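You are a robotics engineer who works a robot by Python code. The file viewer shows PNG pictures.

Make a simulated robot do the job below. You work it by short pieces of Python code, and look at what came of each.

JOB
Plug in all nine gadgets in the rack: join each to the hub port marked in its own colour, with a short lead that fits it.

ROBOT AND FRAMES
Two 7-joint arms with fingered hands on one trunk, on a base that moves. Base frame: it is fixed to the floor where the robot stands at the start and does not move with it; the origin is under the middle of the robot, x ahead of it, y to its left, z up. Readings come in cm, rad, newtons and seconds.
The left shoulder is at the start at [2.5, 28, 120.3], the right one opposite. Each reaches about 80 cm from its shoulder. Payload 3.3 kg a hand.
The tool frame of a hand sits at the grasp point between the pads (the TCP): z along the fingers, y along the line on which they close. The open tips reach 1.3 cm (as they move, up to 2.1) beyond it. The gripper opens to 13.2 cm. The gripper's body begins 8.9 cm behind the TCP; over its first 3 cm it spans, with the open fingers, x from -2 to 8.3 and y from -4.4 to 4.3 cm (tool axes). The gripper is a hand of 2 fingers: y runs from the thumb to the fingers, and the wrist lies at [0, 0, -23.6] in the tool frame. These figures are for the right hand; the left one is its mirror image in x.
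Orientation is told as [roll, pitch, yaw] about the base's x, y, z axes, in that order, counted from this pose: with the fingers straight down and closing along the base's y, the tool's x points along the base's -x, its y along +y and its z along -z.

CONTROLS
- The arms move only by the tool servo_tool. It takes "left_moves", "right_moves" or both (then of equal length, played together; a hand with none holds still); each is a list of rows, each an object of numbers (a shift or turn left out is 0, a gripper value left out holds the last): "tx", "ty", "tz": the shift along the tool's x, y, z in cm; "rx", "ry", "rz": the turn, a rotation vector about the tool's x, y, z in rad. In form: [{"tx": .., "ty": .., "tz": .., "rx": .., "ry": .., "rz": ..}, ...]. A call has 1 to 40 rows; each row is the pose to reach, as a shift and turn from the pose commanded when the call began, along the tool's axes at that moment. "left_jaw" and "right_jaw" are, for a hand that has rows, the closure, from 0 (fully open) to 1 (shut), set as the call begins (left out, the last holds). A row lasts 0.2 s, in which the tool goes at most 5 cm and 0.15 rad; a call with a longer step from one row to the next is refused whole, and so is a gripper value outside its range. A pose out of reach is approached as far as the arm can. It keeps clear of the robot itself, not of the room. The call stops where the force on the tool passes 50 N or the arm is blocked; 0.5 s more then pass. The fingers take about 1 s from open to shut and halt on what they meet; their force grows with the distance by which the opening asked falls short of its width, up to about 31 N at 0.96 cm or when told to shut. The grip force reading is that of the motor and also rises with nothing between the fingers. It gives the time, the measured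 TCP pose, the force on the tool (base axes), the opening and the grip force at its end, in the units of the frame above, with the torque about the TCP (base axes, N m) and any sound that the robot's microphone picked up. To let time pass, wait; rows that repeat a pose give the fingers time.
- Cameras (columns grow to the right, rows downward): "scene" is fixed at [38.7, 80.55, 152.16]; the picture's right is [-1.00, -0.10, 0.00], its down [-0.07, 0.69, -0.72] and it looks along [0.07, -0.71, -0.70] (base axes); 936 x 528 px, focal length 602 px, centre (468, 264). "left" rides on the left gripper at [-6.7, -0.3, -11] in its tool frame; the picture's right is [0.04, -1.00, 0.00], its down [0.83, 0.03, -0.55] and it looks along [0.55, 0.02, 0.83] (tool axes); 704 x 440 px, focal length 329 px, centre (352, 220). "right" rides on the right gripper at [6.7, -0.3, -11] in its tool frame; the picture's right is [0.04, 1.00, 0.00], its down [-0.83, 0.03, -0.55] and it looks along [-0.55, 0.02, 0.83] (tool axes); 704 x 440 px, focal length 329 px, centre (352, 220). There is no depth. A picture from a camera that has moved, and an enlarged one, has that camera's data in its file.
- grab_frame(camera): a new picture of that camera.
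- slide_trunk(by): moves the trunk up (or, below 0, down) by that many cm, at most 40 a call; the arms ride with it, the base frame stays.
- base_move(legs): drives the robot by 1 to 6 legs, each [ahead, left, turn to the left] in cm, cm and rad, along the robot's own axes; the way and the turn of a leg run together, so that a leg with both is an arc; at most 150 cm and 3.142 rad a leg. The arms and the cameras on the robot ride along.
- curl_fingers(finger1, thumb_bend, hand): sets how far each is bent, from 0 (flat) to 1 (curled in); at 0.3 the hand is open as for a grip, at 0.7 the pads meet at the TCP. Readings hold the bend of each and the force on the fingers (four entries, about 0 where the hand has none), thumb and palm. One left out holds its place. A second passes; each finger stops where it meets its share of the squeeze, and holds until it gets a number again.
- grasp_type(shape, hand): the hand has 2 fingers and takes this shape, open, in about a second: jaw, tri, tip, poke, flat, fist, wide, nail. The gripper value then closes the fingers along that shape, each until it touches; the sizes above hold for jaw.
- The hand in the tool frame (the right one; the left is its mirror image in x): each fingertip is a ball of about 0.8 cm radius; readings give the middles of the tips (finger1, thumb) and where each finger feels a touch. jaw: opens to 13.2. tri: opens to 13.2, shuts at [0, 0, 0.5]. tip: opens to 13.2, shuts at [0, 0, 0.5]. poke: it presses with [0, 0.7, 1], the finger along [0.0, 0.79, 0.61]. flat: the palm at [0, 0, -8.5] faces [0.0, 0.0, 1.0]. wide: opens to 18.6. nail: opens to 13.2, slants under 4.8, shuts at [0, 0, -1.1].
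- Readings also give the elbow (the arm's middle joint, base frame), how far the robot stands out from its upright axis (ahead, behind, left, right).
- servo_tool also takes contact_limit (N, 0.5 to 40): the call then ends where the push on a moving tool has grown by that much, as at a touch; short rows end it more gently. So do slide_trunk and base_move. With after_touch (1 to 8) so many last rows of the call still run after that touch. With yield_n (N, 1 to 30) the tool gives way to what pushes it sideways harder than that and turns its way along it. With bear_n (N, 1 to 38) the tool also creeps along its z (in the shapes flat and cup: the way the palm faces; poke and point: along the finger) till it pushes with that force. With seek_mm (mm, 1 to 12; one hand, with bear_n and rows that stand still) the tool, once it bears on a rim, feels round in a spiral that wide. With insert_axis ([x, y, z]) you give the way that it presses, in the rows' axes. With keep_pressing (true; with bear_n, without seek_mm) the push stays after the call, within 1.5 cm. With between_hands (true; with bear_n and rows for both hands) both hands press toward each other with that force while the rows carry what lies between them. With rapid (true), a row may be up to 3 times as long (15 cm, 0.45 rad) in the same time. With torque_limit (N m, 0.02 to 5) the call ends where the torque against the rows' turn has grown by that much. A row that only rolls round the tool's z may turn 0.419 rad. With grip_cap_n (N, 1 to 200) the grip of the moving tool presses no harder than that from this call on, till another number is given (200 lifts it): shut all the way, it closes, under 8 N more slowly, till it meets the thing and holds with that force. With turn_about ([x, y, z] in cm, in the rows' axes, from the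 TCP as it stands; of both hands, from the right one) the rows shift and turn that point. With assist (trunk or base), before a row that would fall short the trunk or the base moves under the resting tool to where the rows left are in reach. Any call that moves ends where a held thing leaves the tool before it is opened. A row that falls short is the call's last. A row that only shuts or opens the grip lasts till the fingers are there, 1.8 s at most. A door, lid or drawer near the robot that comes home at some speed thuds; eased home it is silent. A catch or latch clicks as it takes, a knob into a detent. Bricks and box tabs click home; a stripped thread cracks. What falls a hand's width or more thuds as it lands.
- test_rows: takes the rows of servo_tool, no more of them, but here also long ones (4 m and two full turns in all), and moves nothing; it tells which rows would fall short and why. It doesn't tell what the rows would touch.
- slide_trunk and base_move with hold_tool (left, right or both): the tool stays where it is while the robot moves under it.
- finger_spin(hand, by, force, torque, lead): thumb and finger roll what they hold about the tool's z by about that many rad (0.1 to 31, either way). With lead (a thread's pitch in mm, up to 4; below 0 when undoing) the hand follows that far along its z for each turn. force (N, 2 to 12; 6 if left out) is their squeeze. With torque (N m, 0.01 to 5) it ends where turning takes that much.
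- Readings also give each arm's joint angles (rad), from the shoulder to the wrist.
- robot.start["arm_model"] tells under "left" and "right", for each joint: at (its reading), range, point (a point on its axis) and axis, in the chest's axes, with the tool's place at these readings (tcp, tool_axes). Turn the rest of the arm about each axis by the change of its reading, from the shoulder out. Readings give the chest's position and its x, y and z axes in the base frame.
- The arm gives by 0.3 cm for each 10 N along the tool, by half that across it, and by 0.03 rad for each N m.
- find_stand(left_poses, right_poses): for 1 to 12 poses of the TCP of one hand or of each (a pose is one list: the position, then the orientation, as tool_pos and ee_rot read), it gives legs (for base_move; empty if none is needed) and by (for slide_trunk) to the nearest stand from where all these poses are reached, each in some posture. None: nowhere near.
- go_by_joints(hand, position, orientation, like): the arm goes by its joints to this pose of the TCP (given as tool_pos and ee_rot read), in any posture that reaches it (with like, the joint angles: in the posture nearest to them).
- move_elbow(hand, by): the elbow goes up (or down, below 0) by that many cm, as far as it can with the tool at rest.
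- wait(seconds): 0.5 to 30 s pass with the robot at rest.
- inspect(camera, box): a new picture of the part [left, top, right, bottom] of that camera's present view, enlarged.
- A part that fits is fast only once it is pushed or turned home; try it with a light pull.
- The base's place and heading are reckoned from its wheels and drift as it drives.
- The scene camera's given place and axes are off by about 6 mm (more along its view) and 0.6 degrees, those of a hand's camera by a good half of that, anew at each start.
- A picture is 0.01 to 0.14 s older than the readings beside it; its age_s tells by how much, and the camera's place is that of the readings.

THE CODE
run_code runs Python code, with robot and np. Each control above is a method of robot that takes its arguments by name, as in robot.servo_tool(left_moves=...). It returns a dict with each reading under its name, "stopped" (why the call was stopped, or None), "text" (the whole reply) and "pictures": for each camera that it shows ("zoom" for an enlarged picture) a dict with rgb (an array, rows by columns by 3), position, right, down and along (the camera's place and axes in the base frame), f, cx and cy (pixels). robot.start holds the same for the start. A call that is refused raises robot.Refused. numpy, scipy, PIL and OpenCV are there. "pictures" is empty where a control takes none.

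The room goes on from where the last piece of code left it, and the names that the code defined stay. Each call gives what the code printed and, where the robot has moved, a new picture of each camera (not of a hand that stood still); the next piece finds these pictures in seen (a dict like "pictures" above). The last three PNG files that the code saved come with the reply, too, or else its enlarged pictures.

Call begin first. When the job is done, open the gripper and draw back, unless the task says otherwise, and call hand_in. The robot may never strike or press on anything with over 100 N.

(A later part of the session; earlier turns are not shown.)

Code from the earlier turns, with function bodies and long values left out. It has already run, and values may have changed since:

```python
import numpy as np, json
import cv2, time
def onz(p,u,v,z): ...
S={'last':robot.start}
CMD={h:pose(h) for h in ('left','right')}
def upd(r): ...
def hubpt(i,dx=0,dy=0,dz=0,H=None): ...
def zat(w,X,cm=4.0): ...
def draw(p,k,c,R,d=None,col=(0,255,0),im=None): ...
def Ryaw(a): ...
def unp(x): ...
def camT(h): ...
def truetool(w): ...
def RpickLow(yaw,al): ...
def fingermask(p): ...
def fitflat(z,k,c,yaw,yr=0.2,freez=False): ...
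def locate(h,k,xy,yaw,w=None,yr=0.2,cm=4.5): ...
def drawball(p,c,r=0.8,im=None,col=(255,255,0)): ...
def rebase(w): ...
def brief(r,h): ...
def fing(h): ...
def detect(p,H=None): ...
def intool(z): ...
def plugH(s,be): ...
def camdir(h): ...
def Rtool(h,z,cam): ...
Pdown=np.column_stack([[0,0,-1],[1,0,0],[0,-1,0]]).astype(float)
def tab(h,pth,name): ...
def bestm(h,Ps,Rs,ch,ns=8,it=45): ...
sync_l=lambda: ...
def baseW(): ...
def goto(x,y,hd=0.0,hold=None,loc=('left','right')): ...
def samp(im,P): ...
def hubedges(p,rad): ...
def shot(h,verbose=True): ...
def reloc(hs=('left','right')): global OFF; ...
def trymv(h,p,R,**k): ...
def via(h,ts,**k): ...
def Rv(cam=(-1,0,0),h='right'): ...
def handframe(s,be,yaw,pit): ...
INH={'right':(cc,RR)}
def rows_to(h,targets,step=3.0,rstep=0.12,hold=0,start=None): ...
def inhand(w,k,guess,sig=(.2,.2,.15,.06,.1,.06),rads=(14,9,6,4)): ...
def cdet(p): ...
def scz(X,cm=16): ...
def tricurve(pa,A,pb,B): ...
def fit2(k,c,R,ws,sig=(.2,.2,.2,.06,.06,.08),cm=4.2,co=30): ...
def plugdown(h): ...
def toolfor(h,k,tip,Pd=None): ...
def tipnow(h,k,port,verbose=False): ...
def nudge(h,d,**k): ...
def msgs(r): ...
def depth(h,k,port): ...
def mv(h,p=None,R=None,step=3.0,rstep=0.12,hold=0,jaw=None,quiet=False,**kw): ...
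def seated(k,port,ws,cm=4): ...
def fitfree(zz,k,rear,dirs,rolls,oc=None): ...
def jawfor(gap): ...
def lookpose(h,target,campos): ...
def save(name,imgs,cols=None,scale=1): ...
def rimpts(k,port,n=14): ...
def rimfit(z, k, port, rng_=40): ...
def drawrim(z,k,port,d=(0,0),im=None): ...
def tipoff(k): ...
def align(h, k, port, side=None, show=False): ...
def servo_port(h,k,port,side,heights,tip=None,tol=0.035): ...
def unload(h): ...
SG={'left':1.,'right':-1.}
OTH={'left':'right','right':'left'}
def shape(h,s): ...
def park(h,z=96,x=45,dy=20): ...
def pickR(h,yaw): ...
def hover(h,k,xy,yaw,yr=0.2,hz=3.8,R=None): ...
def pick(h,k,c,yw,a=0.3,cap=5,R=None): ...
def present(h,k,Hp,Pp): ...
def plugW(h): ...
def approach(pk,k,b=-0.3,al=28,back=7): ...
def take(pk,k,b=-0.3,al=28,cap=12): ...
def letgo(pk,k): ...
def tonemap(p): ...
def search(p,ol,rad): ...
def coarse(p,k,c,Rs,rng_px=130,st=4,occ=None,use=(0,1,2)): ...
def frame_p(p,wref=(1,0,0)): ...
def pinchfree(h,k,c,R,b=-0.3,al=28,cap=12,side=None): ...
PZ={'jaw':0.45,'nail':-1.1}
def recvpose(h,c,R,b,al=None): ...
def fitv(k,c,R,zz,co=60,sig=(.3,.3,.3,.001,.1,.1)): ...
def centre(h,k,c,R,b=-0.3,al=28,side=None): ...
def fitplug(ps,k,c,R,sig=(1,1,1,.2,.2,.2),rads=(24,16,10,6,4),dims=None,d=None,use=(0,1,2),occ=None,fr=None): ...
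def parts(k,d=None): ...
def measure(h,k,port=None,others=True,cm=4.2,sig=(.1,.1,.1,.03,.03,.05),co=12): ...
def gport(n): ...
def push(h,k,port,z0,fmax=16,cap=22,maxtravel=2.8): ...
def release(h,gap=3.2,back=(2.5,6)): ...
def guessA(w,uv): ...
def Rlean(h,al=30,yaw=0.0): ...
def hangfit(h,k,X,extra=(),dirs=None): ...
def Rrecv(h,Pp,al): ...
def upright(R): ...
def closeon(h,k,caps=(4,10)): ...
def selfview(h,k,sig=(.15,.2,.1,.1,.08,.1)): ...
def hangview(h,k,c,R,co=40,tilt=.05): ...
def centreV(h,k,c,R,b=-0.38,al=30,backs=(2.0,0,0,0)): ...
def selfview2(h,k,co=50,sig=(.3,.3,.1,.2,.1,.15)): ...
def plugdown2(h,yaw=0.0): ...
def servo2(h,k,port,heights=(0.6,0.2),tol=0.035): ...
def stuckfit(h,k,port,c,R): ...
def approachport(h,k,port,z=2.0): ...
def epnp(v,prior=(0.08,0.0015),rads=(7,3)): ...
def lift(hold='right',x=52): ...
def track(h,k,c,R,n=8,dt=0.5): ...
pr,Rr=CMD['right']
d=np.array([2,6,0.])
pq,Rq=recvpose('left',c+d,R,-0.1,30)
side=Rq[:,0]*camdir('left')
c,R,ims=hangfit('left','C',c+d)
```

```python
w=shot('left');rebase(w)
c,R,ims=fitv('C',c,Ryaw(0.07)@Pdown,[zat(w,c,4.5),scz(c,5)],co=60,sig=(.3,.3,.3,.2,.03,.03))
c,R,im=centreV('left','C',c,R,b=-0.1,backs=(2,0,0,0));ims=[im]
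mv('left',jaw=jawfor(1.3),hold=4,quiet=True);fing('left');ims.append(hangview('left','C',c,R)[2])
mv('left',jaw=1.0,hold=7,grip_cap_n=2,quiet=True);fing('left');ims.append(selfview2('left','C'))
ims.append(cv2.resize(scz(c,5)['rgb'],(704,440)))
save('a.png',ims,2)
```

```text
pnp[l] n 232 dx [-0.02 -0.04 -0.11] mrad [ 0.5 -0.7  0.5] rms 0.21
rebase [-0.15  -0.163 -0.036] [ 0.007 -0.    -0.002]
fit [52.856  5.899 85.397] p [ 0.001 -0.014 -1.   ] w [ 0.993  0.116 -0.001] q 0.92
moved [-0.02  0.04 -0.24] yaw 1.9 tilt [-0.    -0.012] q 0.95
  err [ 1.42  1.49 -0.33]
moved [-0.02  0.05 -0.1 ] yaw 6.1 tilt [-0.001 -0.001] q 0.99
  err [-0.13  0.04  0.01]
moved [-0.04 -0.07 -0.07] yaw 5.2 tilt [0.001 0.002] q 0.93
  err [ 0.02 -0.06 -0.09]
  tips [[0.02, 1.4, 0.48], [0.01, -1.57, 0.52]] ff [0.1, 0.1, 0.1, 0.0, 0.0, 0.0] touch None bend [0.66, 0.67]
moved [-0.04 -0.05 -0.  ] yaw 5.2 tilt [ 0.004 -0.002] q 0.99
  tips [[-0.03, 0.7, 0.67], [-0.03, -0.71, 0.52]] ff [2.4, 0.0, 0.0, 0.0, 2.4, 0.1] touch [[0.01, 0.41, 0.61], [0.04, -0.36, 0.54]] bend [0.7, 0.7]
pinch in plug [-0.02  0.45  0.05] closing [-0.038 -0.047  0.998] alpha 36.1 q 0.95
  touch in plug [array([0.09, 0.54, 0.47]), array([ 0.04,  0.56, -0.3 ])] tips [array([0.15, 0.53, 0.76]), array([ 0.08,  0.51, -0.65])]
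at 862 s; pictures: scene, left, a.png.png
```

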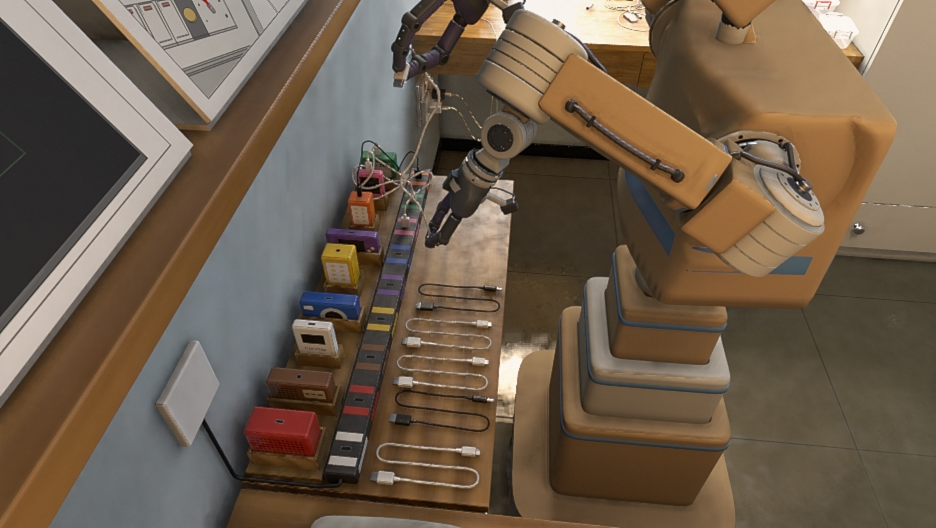

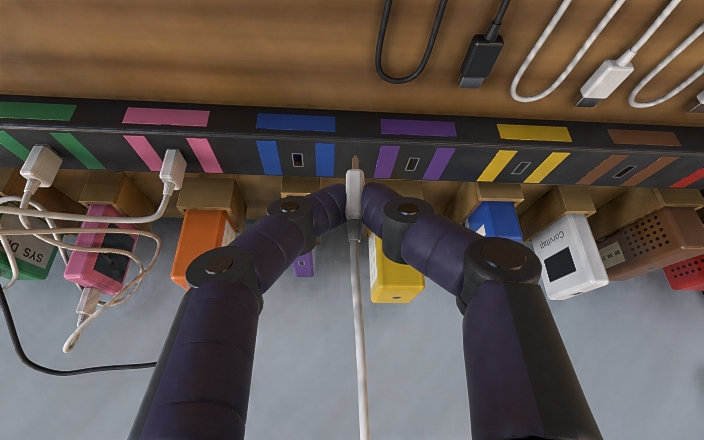

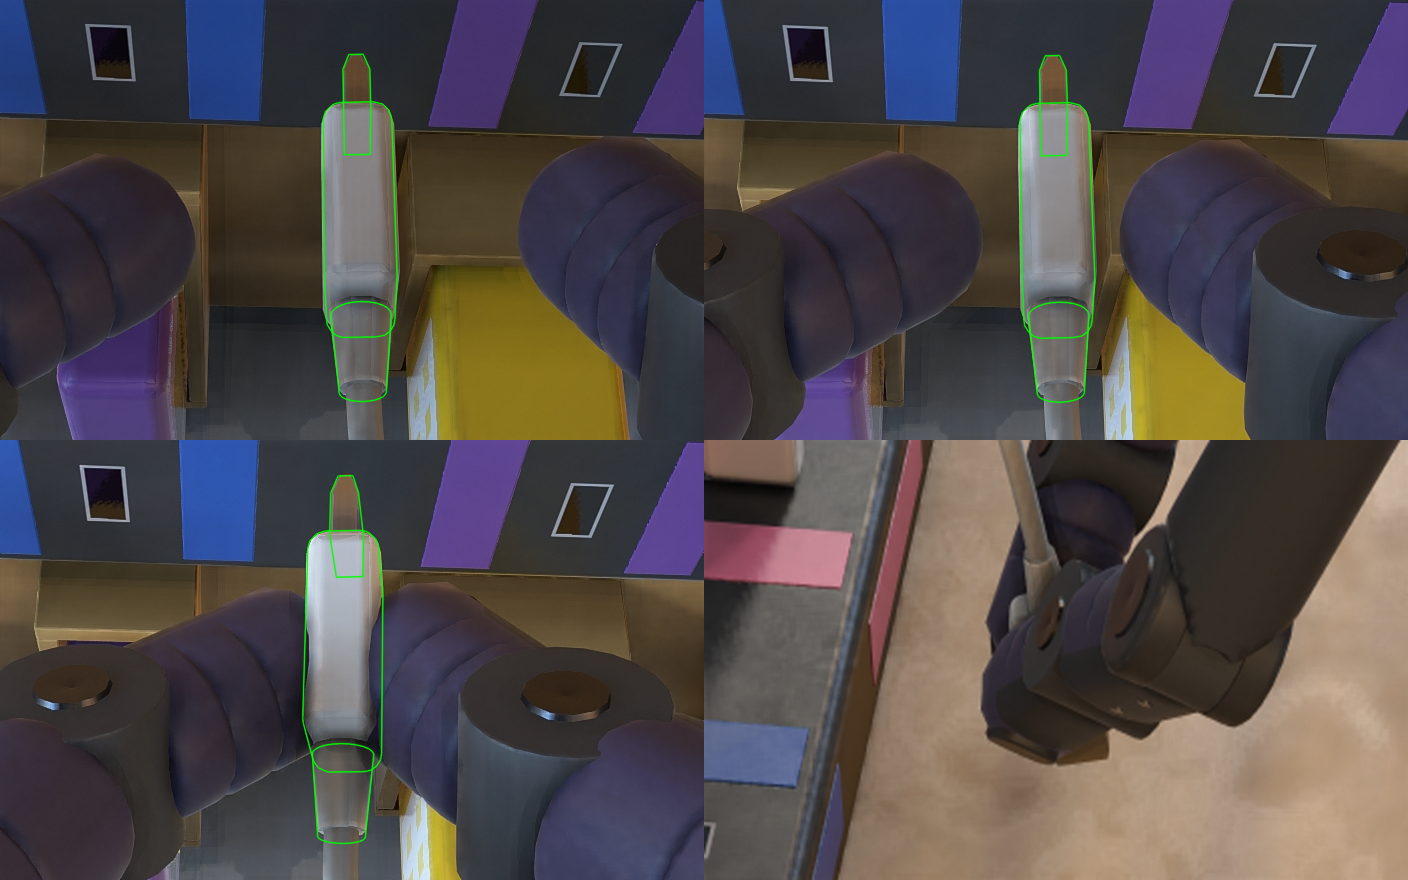

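```python
mv('left',jaw=jawfor(2.4),hold=4,grip_cap_n=200,quiet=True);upd(robot.wait(seconds=2))
c,R,im=hangview('left','C',c,R)
c,R,im=centreV('left','C',c,R,b=-0.6,backs=(0,0,0));ims=[im]
mv('left',jaw=jawfor(1.3),hold=4,quiet=True);fing('left');ims.append(hangview('left','C',c,R)[2])
save('a.png',ims,2)
```

```text
moved [-0.   -0.08  0.08] yaw 3.4 tilt [ 0.002 -0.035] q 0.52
moved [ 0.    0.06 -0.05] yaw 4.5 tilt [ 0.002 -0.036] q 0.57
  err [-0.03  0.1  -0.1 ]
moved [-0.   -0.03  0.  ] yaw 4.6 tilt [ 0.    -0.037] q 0.56
  err [ 0.05 -0.04  0.08]
  tips [[-0.09, 1.43, 0.51], [-0.05, -1.53, 0.49]] ff [0.1, 0.0, 0.0, 0.0, 0.0, 0.0] touch None bend [0.66, 0.66]
moved [-0.   -0.03 -0.14] yaw 5.0 tilt [-0.004 -0.034] q 0.51
at 869 s; pictures: scene, left, a.png.png
```

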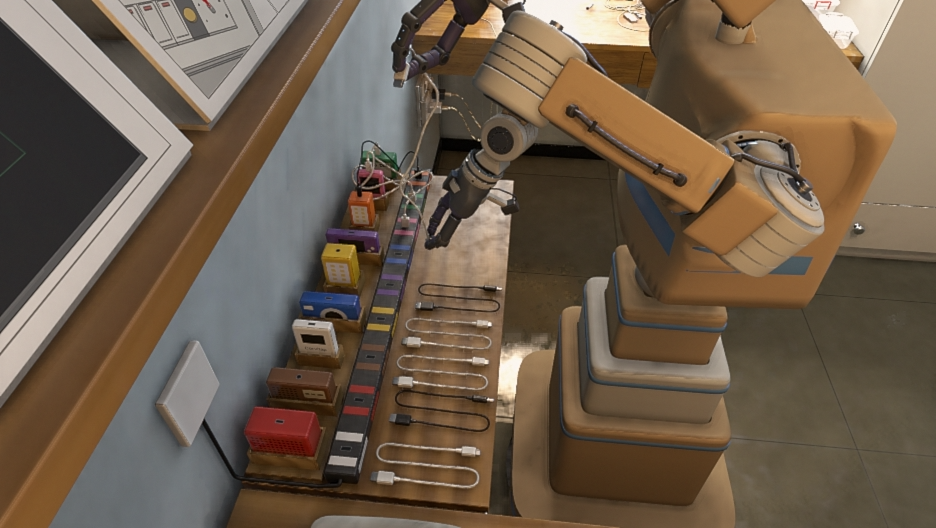

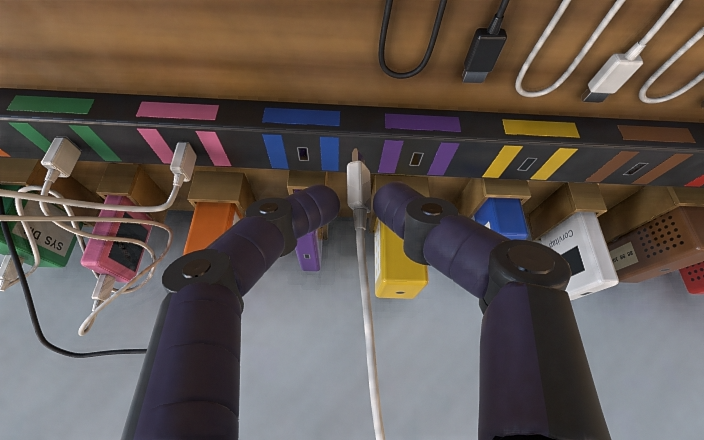

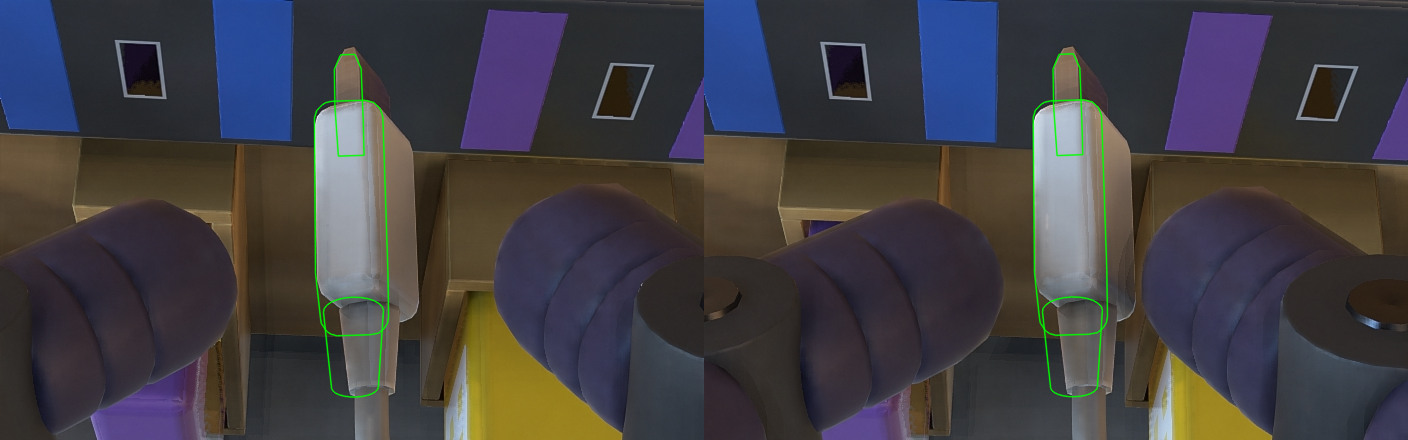

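```python
def hangview(h,k,c,R,co=40,tilt=.05,yaws=(-.9,-.6,-.3,0,.3,.6,.9,1.57)):
    w=shot(h,False);CMD[h]=truetool(w);z=zat(w,c,4.2);oc=fingermask(z);out=[]
    for dy in (yaws if k!='B' else (0,)):
        R0=Ryaw(dy)@upright(R);uv,_,s_=coarse(z,k,c,[R0],co,2,occ=oc);c0=onz(z,*uv,c[2])
        c2,R2,_,q=fitplug([z],k,c0,R0,sig=(.04,.3,.3,.001 if k=='B' else .2,tilt,.02),rads=(12,8,5,4),occ=[oc]);out.append((q+0.02*(dy==0),c2,R2))
    q,c2,R2=max(out,key=lambda x:x[0])
    print('moved',(R.T@(c2-c)).round(2),'z',c2[2].round(2),'yaw',np.degrees(np.arctan2(R2[1,1],R2[0,1])).round(1),'tilt',R2[:2,0].round(3),'q',round(q,2));return c2,R2,draw(z,k,c2,R2)
c[2]=85.42
c,R,im=hangview('left','C',c,R);save('a.png',[im])
for yw_ in (10,20,30):
    pq,Rq=recvpose('left',c,Ryaw(np.radians(yw_))@Pdown,-0.6,30);print(yw_,robot.test_rows(left_moves=rows_to('left',[(pq,Rq)],step=8,rstep=0.25))['text'][:150])
```

```text
moved [-0.01 -0.08 -0.28] z 85.42 yaw 27.2 tilt [-0.004 -0.026] q 0.92
10 every row is in reach
left fingertips at the last pose, as now bent (base frame): [[52.8, 5.2, 86.0], [52.2, 8.1, 85.9]]
20 every row is in reach
left fingertips at the last pose, as now bent (base frame): [[53.0, 5.3, 85.9], [52.0, 8.0, 85.9]]
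30 left hand would fall short: row 2 (row 2: the arm would meet the robot's body; short by 0.0 cm and 0.105 rad; the last pose is in reach with the trunk
at 869 s; pictures: scene, a.png.png
```

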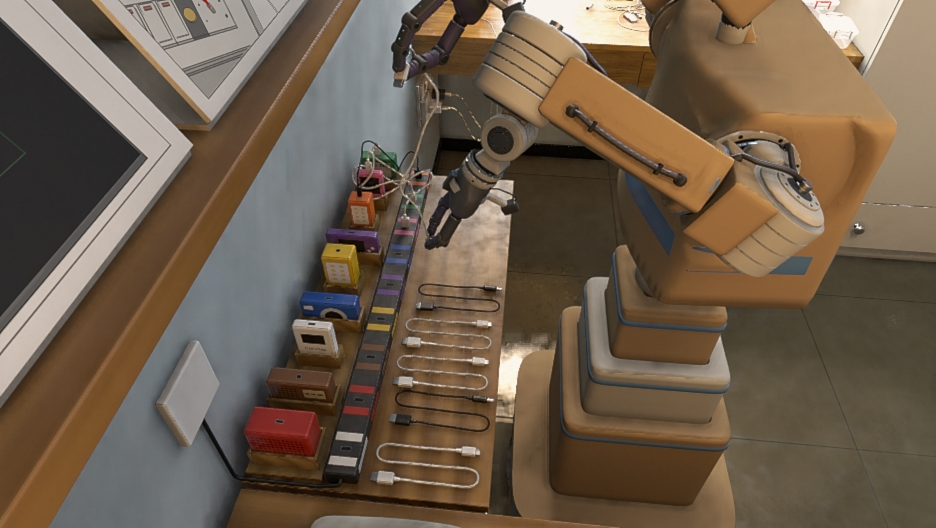

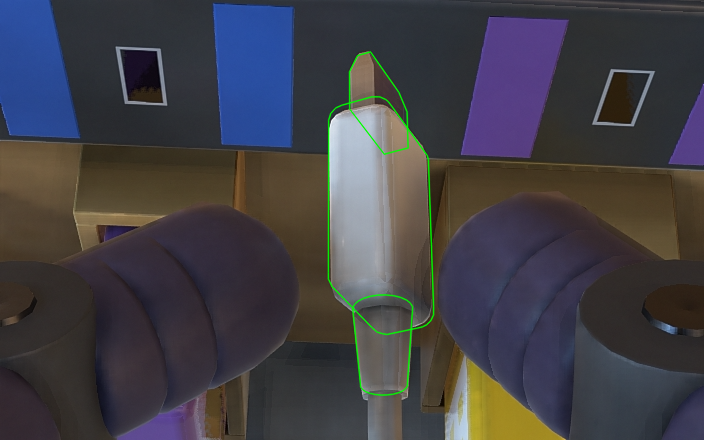

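```python
def centreV(h,k,c,R,b=-0.6,al=30,backs=(2.0,0,0,0),maxyaw=18):
    def clampR(R):
        R=upright(R);Rq=Rrecv(h,R,al);yw=np.degrees(np.arctan2(Rq[1,2],Rq[0,2]))*SG[h]
        return R if yw<=maxyaw else Ryaw(-SG[h]*np.radians(yw-maxyaw))@R
    for back in backs:
        pr_,Rr=recvpose(h,c,clampR(R),b,al);tg=pr_-back*Rr[:,2]+0.3*back*Rr[:,0]*camdir(h)
        mv(h,tg,Rr,step=0.6,rstep=0.08,hold=2,quiet=True)
        c,R,im=hangview(h,k,c,R,yaws=(-.6,-.3,0,.3,.6));pt,Rt=CMD[h];e=R.T@(c+b*R[:,0]-pt-PZ[S['last'][h+'_shape']]*Rt[:,2]);print('  err',e.round(2))
        if back==0 and np.abs(e).max()<0.11:break
    pt,Rt=CMD[h];INH[h]=(Rt.T@(c-pt),Rt.T@R);return c,R,im
mv('left',jaw=jawfor(2.0),hold=2,quiet=True)
c,R,im=centreV('left','C',c,R,backs=(0,0,0));ims=[im]
mv('left',jaw=jawfor(1.4),hold=4,quiet=True)
mv('left',jaw=1.0,hold=7,grip_cap_n=2,quiet=True);fing('left');ims.append(selfview2('left','C'))
save('a.png',ims,2)
```

```text
moved [ 0.   -0.02  0.07] z 85.43 yaw 26.6 tilt [-0.011  0.006] q 0.98
  err [ 0.01 -0.01 -0.02]
  tips [[0.05, 1.17, 0.58], [0.04, -0.85, 0.56]] ff [2.3, 0.0, 0.0, 0.0, 2.2, 0.0] touch [[-0.01, 0.46, 0.45], [0.02, -0.15, 0.49]] bend [0.68, 0.7]
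pinch in plug [-0.57 -0.14 -0.04] closing [-0.03  -0.088  0.996] alpha 35.7 q 0.92
  touch in plug [array([-0.58, -0.19,  0.42]), array([-0.54, -0.08, -0.18])] tips [array([-0.53, -0.12,  1.14]), array([-0.48,  0.03, -0.87])]
at 875 s; pictures: scene, left, a.png.png
```

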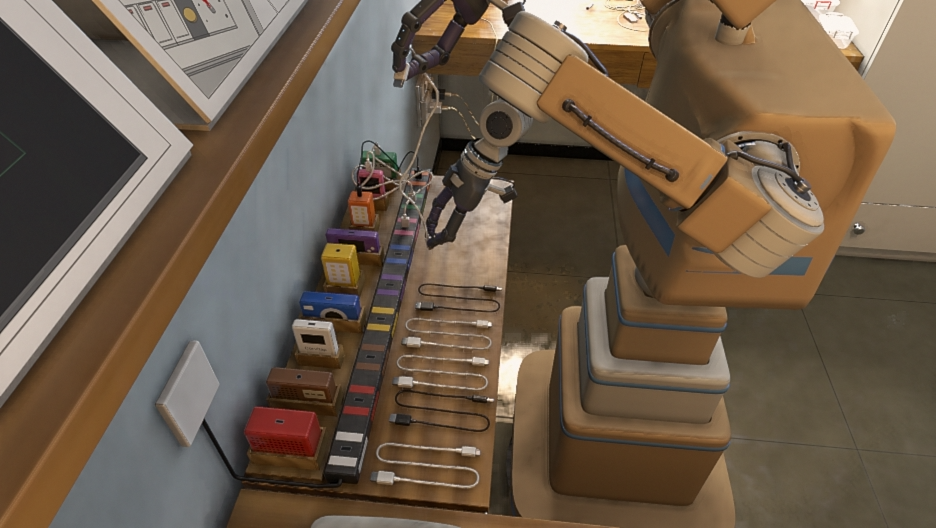

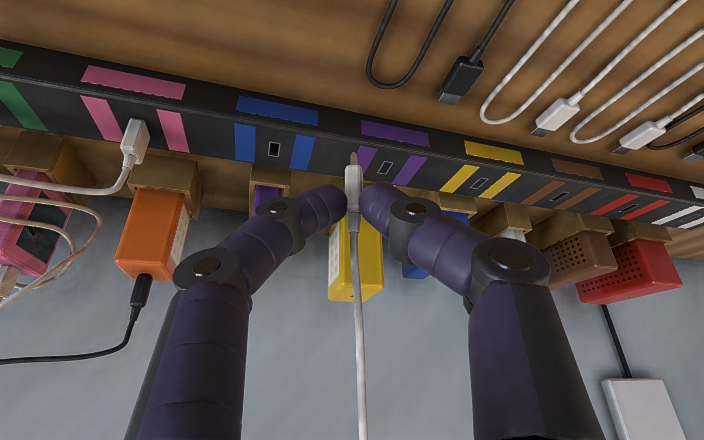

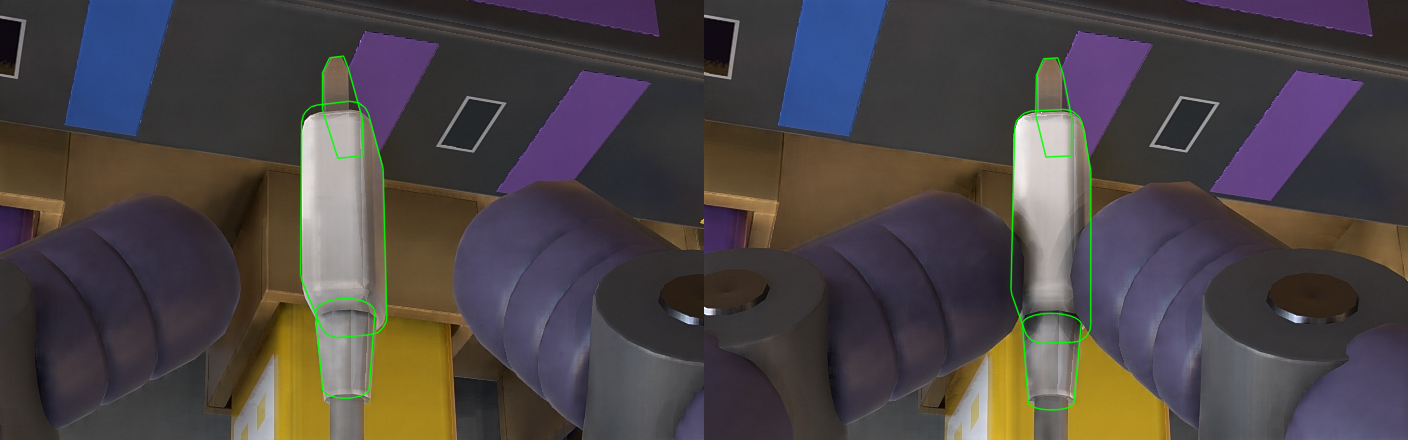

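```python
mv('left',jaw=1.0,hold=4,grip_cap_n=10,quiet=True);fing('left');im0=selfview2('left','C')
port=gport('purple');gy=port[1]
pr,Rr=CMD['right']
print(via('right',[([53,0,114],Rr)],step=1.2,rstep=0.08,quiet=True))
p,Rq=toolfor('left','C',[53,7,88],plugdown2('left',0));print(via('left',[(p,Rq)],step=1.0,rstep=0.08,quiet=True))
print(via('right',[([52,-12,104],Rr)],step=1.2,rstep=0.08,quiet=True));fing('right')
goto(10,-4,loc=('left',))
p,Rq=lookpose('right',[62,gy,94],[54,gy-26,96]);print(p)
print(via('right',[(p,Rq)],step=1.0,rstep=0.08,hold=1));fing('right')
p,Rq=toolfor('left','C',[61,gy,87],plugdown2('left',0))
print(via('left',[(p,Rq)],step=1.0,rstep=0.08,hold=2));fing('left')
tip,ims=measure('left','C',port,sig=(.3,.3,.1,.1,.05,.1),co=24);save('a.png',[im0]+ims,2)
```

```text
tips [[0.02, 0.85, 0.51], [0.04, -0.85, 0.56]] ff [8.8, 0.0, 0.1, 0.0, 8.8, 0.0] touch [[0.1, 0.37, 0.46], [-0.03, -0.35, 0.51]] bend [0.69, 0.69]
pinch in plug [-0.52 -0.16 -0.01] closing [-0.019 -0.078  0.997] alpha 37.8 q 0.95
  touch in plug [array([-0.58, -0.11,  0.36]), array([-0.44, -0.12, -0.36])] tips [array([-0.5 , -0.18,  0.84]), array([-0.44,  0.  , -0.85])]
True
True
True
  tips [[0.04, 1.03, 0.45], [-0.02, -0.87, 0.36]] ff [11.0, 0.0, 0.0, 0.1, 11.1, 0.1] touch [[-0.06, 0.42, 0.45], [-0.04, -0.42, 0.35]] bend [0.69, 0.69]
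base [10.031 -3.587 -0.003]
reloc n 169 d [-0.113 -0.    -0.004] rms 0.22 base [ 9.918 -3.567 -0.005]
[ 57.353 -10.133  94.686]
r [ 57.45 -10.14  94.73] [-0.005 -0.922  1.276] F [-0.1, 0.3, -0.6] M [-0.01, 0.03, -0.01] gap 0.45 gf 12.0 q [ 1.84  0.7  -1.86  1.82 -0.45  0.2  -0.  ]
True
  tips [[0.04, 1.03, 0.45], [-0.02, -0.87, 0.36]] ff [11.2, 0.0, 0.0, 0.0, 11.2, 0.0] touch [[0.03, 0.49, 0.51], [-0.02, -0.36, 0.48]] bend [0.69, 0.69]
l [60.58  3.02 89.46] [0.022 0.666 3.081] F [0.1, 0.2, -0.6] M [-0.01, 0.0, 0.03] gap 0.14 gf 10.3 q [ 2.08  0.03 -2.08  1.8  -1.05 -0.32  1.69]
True
  tips [[-0.02, 0.98, 0.54], [-0.03, -0.83, 0.46]] ff [9.1, 0.0, 0.0, 0.1, 9.2, 0.1] touch [[0.03, 0.56, 0.5], [-0.02, -0.21, 0.49]] bend [0.69, 0.7]
pnp[l] n 28 dx [ 0.01 -0.   -0.04] mrad [ 0.1  0.1 -0.2] rms 0.2
pnp[r] n 108 dx [-0.04 -0.01  0.29] mrad [ 0.5 -0.1 -0.4] rms 0.18
fit2 d [0.174 0.249 0.078] rot [-0.028  0.026 -0.01 ] q 0.66
pinch in plug [-0.68 -0.41 -0.12] closing [-0.044 -0.107  0.993] alpha 38.5
tip-port [-6.28  -0.055  3.642] axis [-0.005  0.026 -1.   ] w [ 0.999  0.032 -0.004]
at 894 s; pictures: scene, right, left, a.png.png
```

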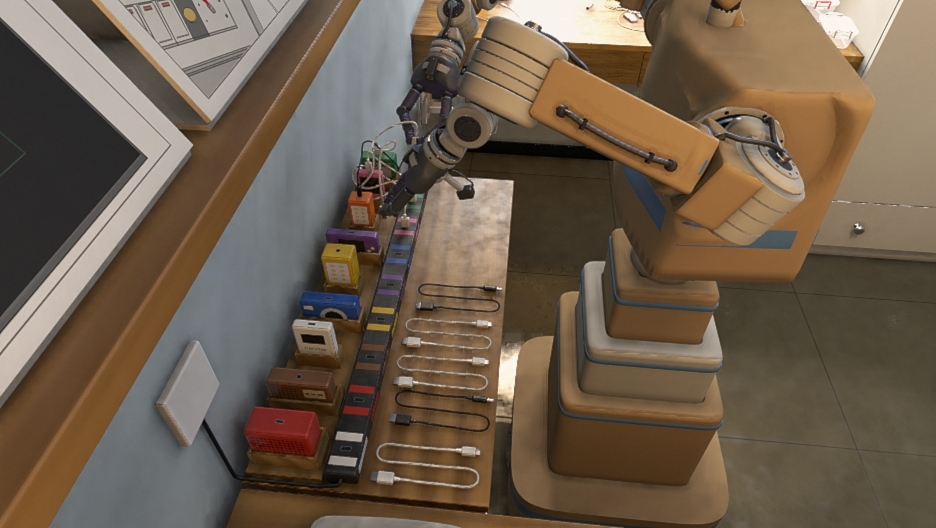

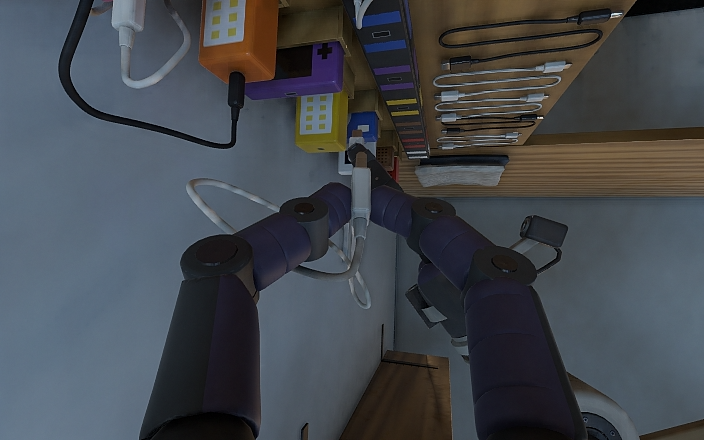

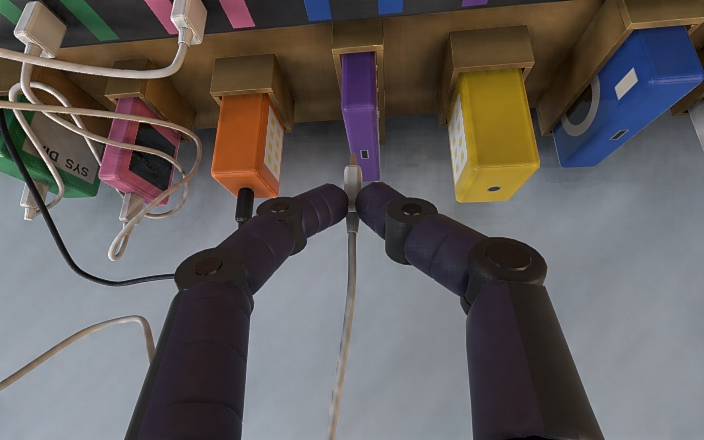

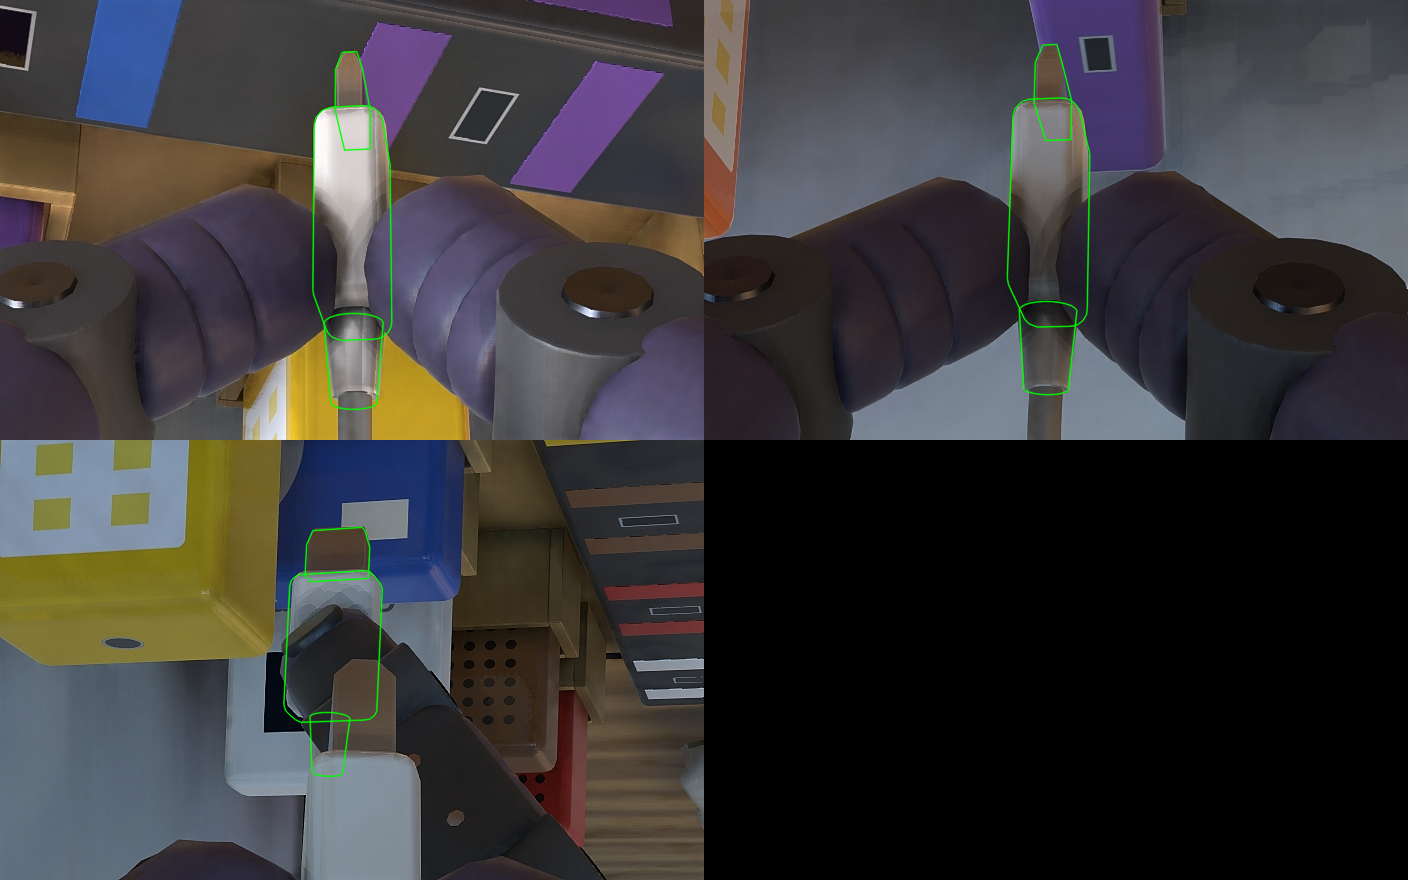

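```python
ims=approachport('left','C',port,z=1.6)
if ims:
    tip,ims2,ok=servo2('left','C',port);print(ok);save('a.png',ims+ims2,2)
```

```text
l [66.82  3.08 87.43] [0.062 0.665 3.068] F [-0.5, 0.0, -1.0] M [-0.03, -0.01, -0.02] gap 0.12 gf 9.9 q [ 2.    0.05 -2.15  1.53 -0.86 -0.26  1.4 ]
  tips [[0.0, 0.98, 0.61], [-0.03, -0.83, 0.46]] ff [9.5, 0.1, 0.1, 0.0, 9.5, 0.1] touch [[-0.07, 0.47, 0.48], [-0.03, -0.27, 0.55]] bend [0.69, 0.7]
pnp[l] n 0 dx [0. 0. 0.] mrad [0. 0. 0.] rms 0
pnp[r] n 112 dx [-0.06 -0.01  0.29] mrad [ 0.4  0.3 -0.4] rms 0.2
fit2 d [-0.025 -0.074 -0.057] rot [ 0.003  0.003 -0.005] q 0.58
pinch in plug [-0.66 -0.34 -0.07] closing [-0.047 -0.104  0.993] alpha 38.9
tip-port [-0.112 -0.142  1.664] axis [-0.011  0.001 -1.   ] w [ 1.    -0.008 -0.011]
tip-port [0.113 0.183 0.917] axis [0.002 0.002] yaw -0.0 | e [ 0.    0.02 -0.13] inhand d [ 0.  0. -0.] rim 0.79 q 0.71 side 0.02 n 0
tip-port [-0.04   0.058  0.541] axis [ 0.004 -0.001] yaw 0.001 | e [ 0.02  0.06 -0.1 ] inhand d [ 0.  0. -0.] rim 0.75 q 0.67 side 0.02 n 0
tip-port [0.067 0.015 0.285] axis [0.004 0.003] yaw 0.0 | e [ 0.1   0.16 -0.07] inhand d [ 0.  0. -0.] rim 0.7 q 0.59 side 0.019 n 0
tip-port [-0.005 -0.081  0.13 ] axis [0.005 0.002] yaw 0.0 | e [ 0.03  0.05 -0.08] inhand d [ 0.  0. -0.] rim 0.57 q 0.68 side 0.018 n 0
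tip-port [-0.005  0.016  0.179] axis [0.004 0.002] yaw 0.001 | e [ 0.06  0.11 -0.06] inhand d [ 0.  0. -0.] rim 0.64 q 0.62 side 0.018 n 0
True
at 902 s; pictures: scene, left, a.png.png
```

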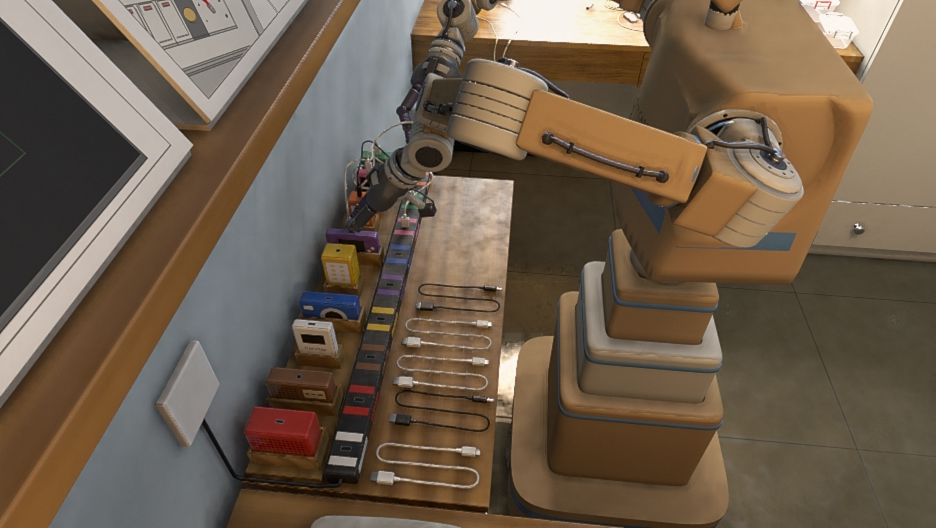

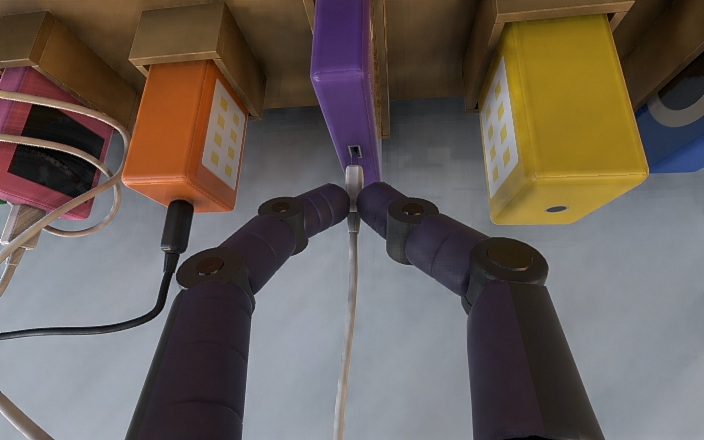

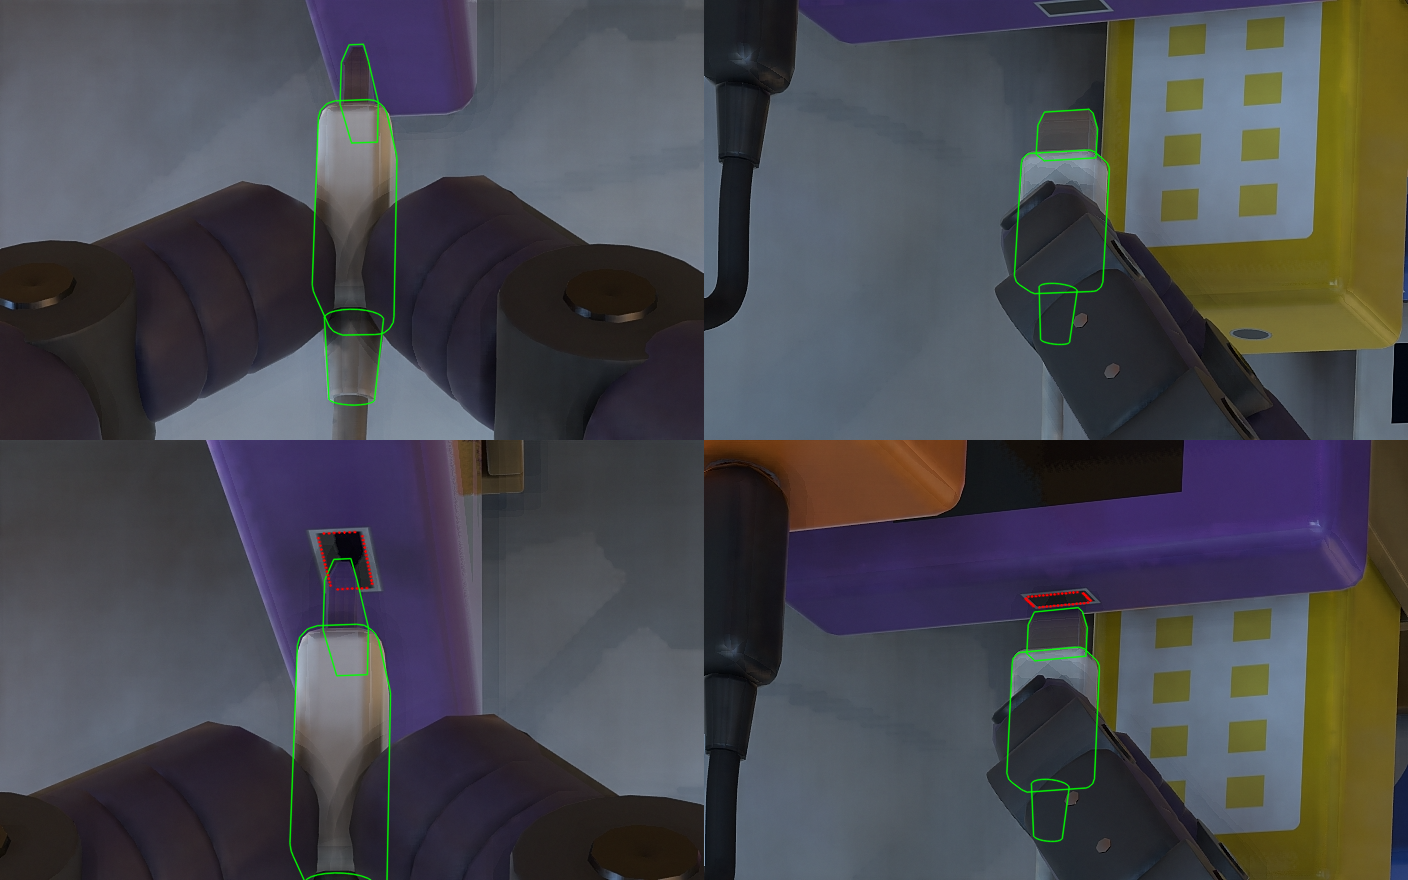

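```python
sn=push('left','C',port,tip[2]-port[2],cap=22,maxtravel=1.9);fing('left')
w1=shot('left',False);w2=shot('right',False)
save('a.png',[zat(w1,port+[0,0,1],4)['rgb'],zat(w2,port+[0,0,1],4)['rgb']])
```

```text
>> ['heard: snap']
push ['-0.00:0.5', '-0.03:1.3', '-0.22:4.3', '-0.39:7.2', '-0.54:10.7', '-0.65:15.1', '-1.05:11.3', '-1.09:15.3'] F [-1.9, -0.2, 15.3] snap True
  tips [[-0.04, 0.97, 0.54], [-0.03, -0.83, 0.44]] ff [24.3, 0.0, 0.0, 0.0, 24.7, 0.1] touch [[0.04, 0.36, 0.38], [-0.05, -0.31, 0.41]] bend [0.7, 0.69]
at 906 s; pictures: scene, left, a.png.png
```

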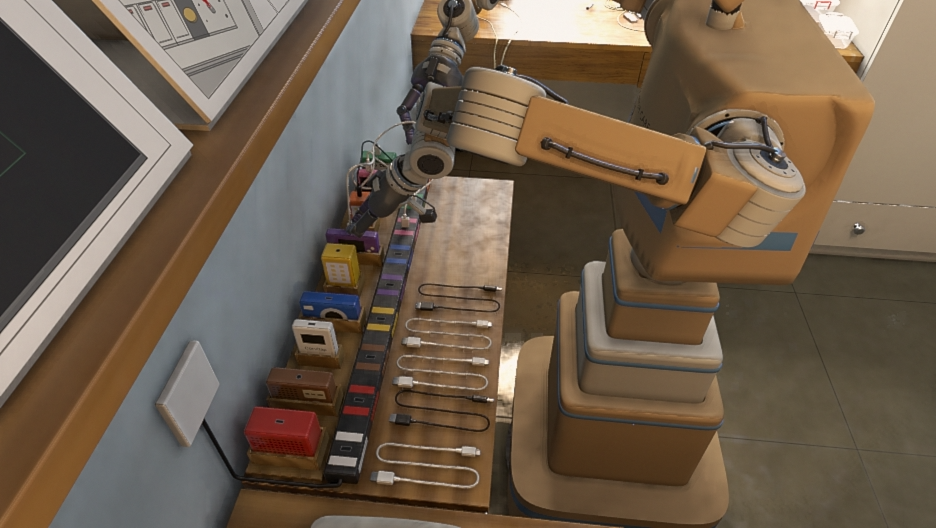

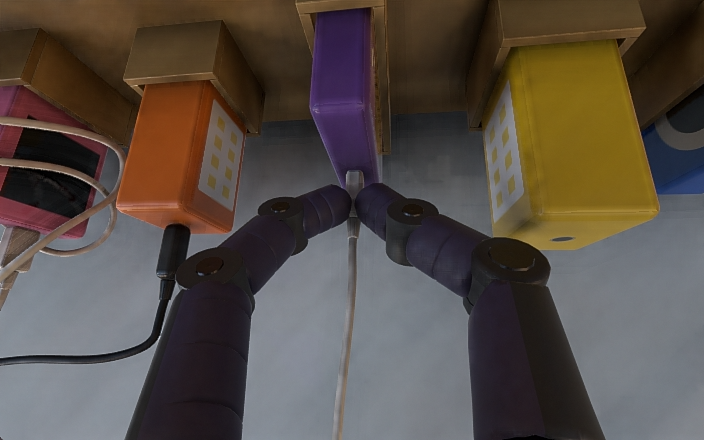

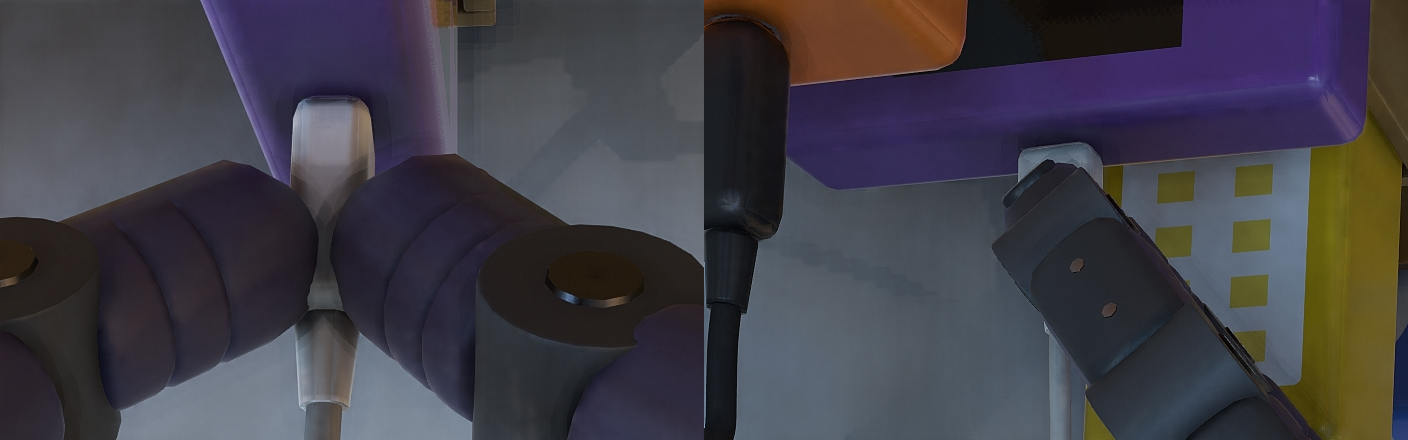

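```python
print(release('left',gap=2.2))
ims=seated('C',port,[shot('left',False),shot('right',False)])
def tohub(i,h='right',dyb=5.2):
    o=OTH[h];s=SG[o];port=hubpt(i);yb=baseW()[1]
    ok=via(o,[([50,CMD[o][0][1]+s*6,97],Rlean(o,20,-s*0.3))],quiet=True) and park(o)
    p,Rq=toolfor(h,'A',[55,yb-s*7,91],plugdown2(h,s*0.3))
    ok=ok and via(h,[(p,Rq)],step=1.2,rstep=0.08,quiet=True);fing(h)
    if not ok:return None
    goto(10,port[1]+s*dyb)
    p,Rq=lookpose(o,port+[0,0,1],port+[-12,s*21,15])
    print(via(o,[(p,Rq)],step=2.5,quiet=True));return port
port=tohub(4);save('a.png',ims)
```

```text
unloaded [-0.4, -0.1, 2.7]
l [58.57  4.43 91.48] [0.056 0.68  3.073] F [0.2, 0.8, 0.0] M [0.01, 0.01, 0.0] gap 2.3 gf 0.0 q [ 2.16  0.12 -2.05  1.98 -1.06 -0.34  1.75]
True
seated gap -0.049 xy [-0.03 -0.  ] axis [-0.  0. -1.] q 1.0
  tips [[0.06, 0.97, 0.4], [0.02, -0.99, 0.38]] ff [11.1, 0.1, 0.0, 0.1, 11.0, 0.0] touch [[-0.03, 0.37, 0.47], [0.09, -0.45, 0.37]] bend [0.7, 0.69]
base [10.209 15.041  0.   ]
reloc n 376 d [ 0.06   0.535 -0.   ] rms 0.17 base [10.279 15.525  0.   ]
True
at 926 s; pictures: scene, right, left, a.png.png
```

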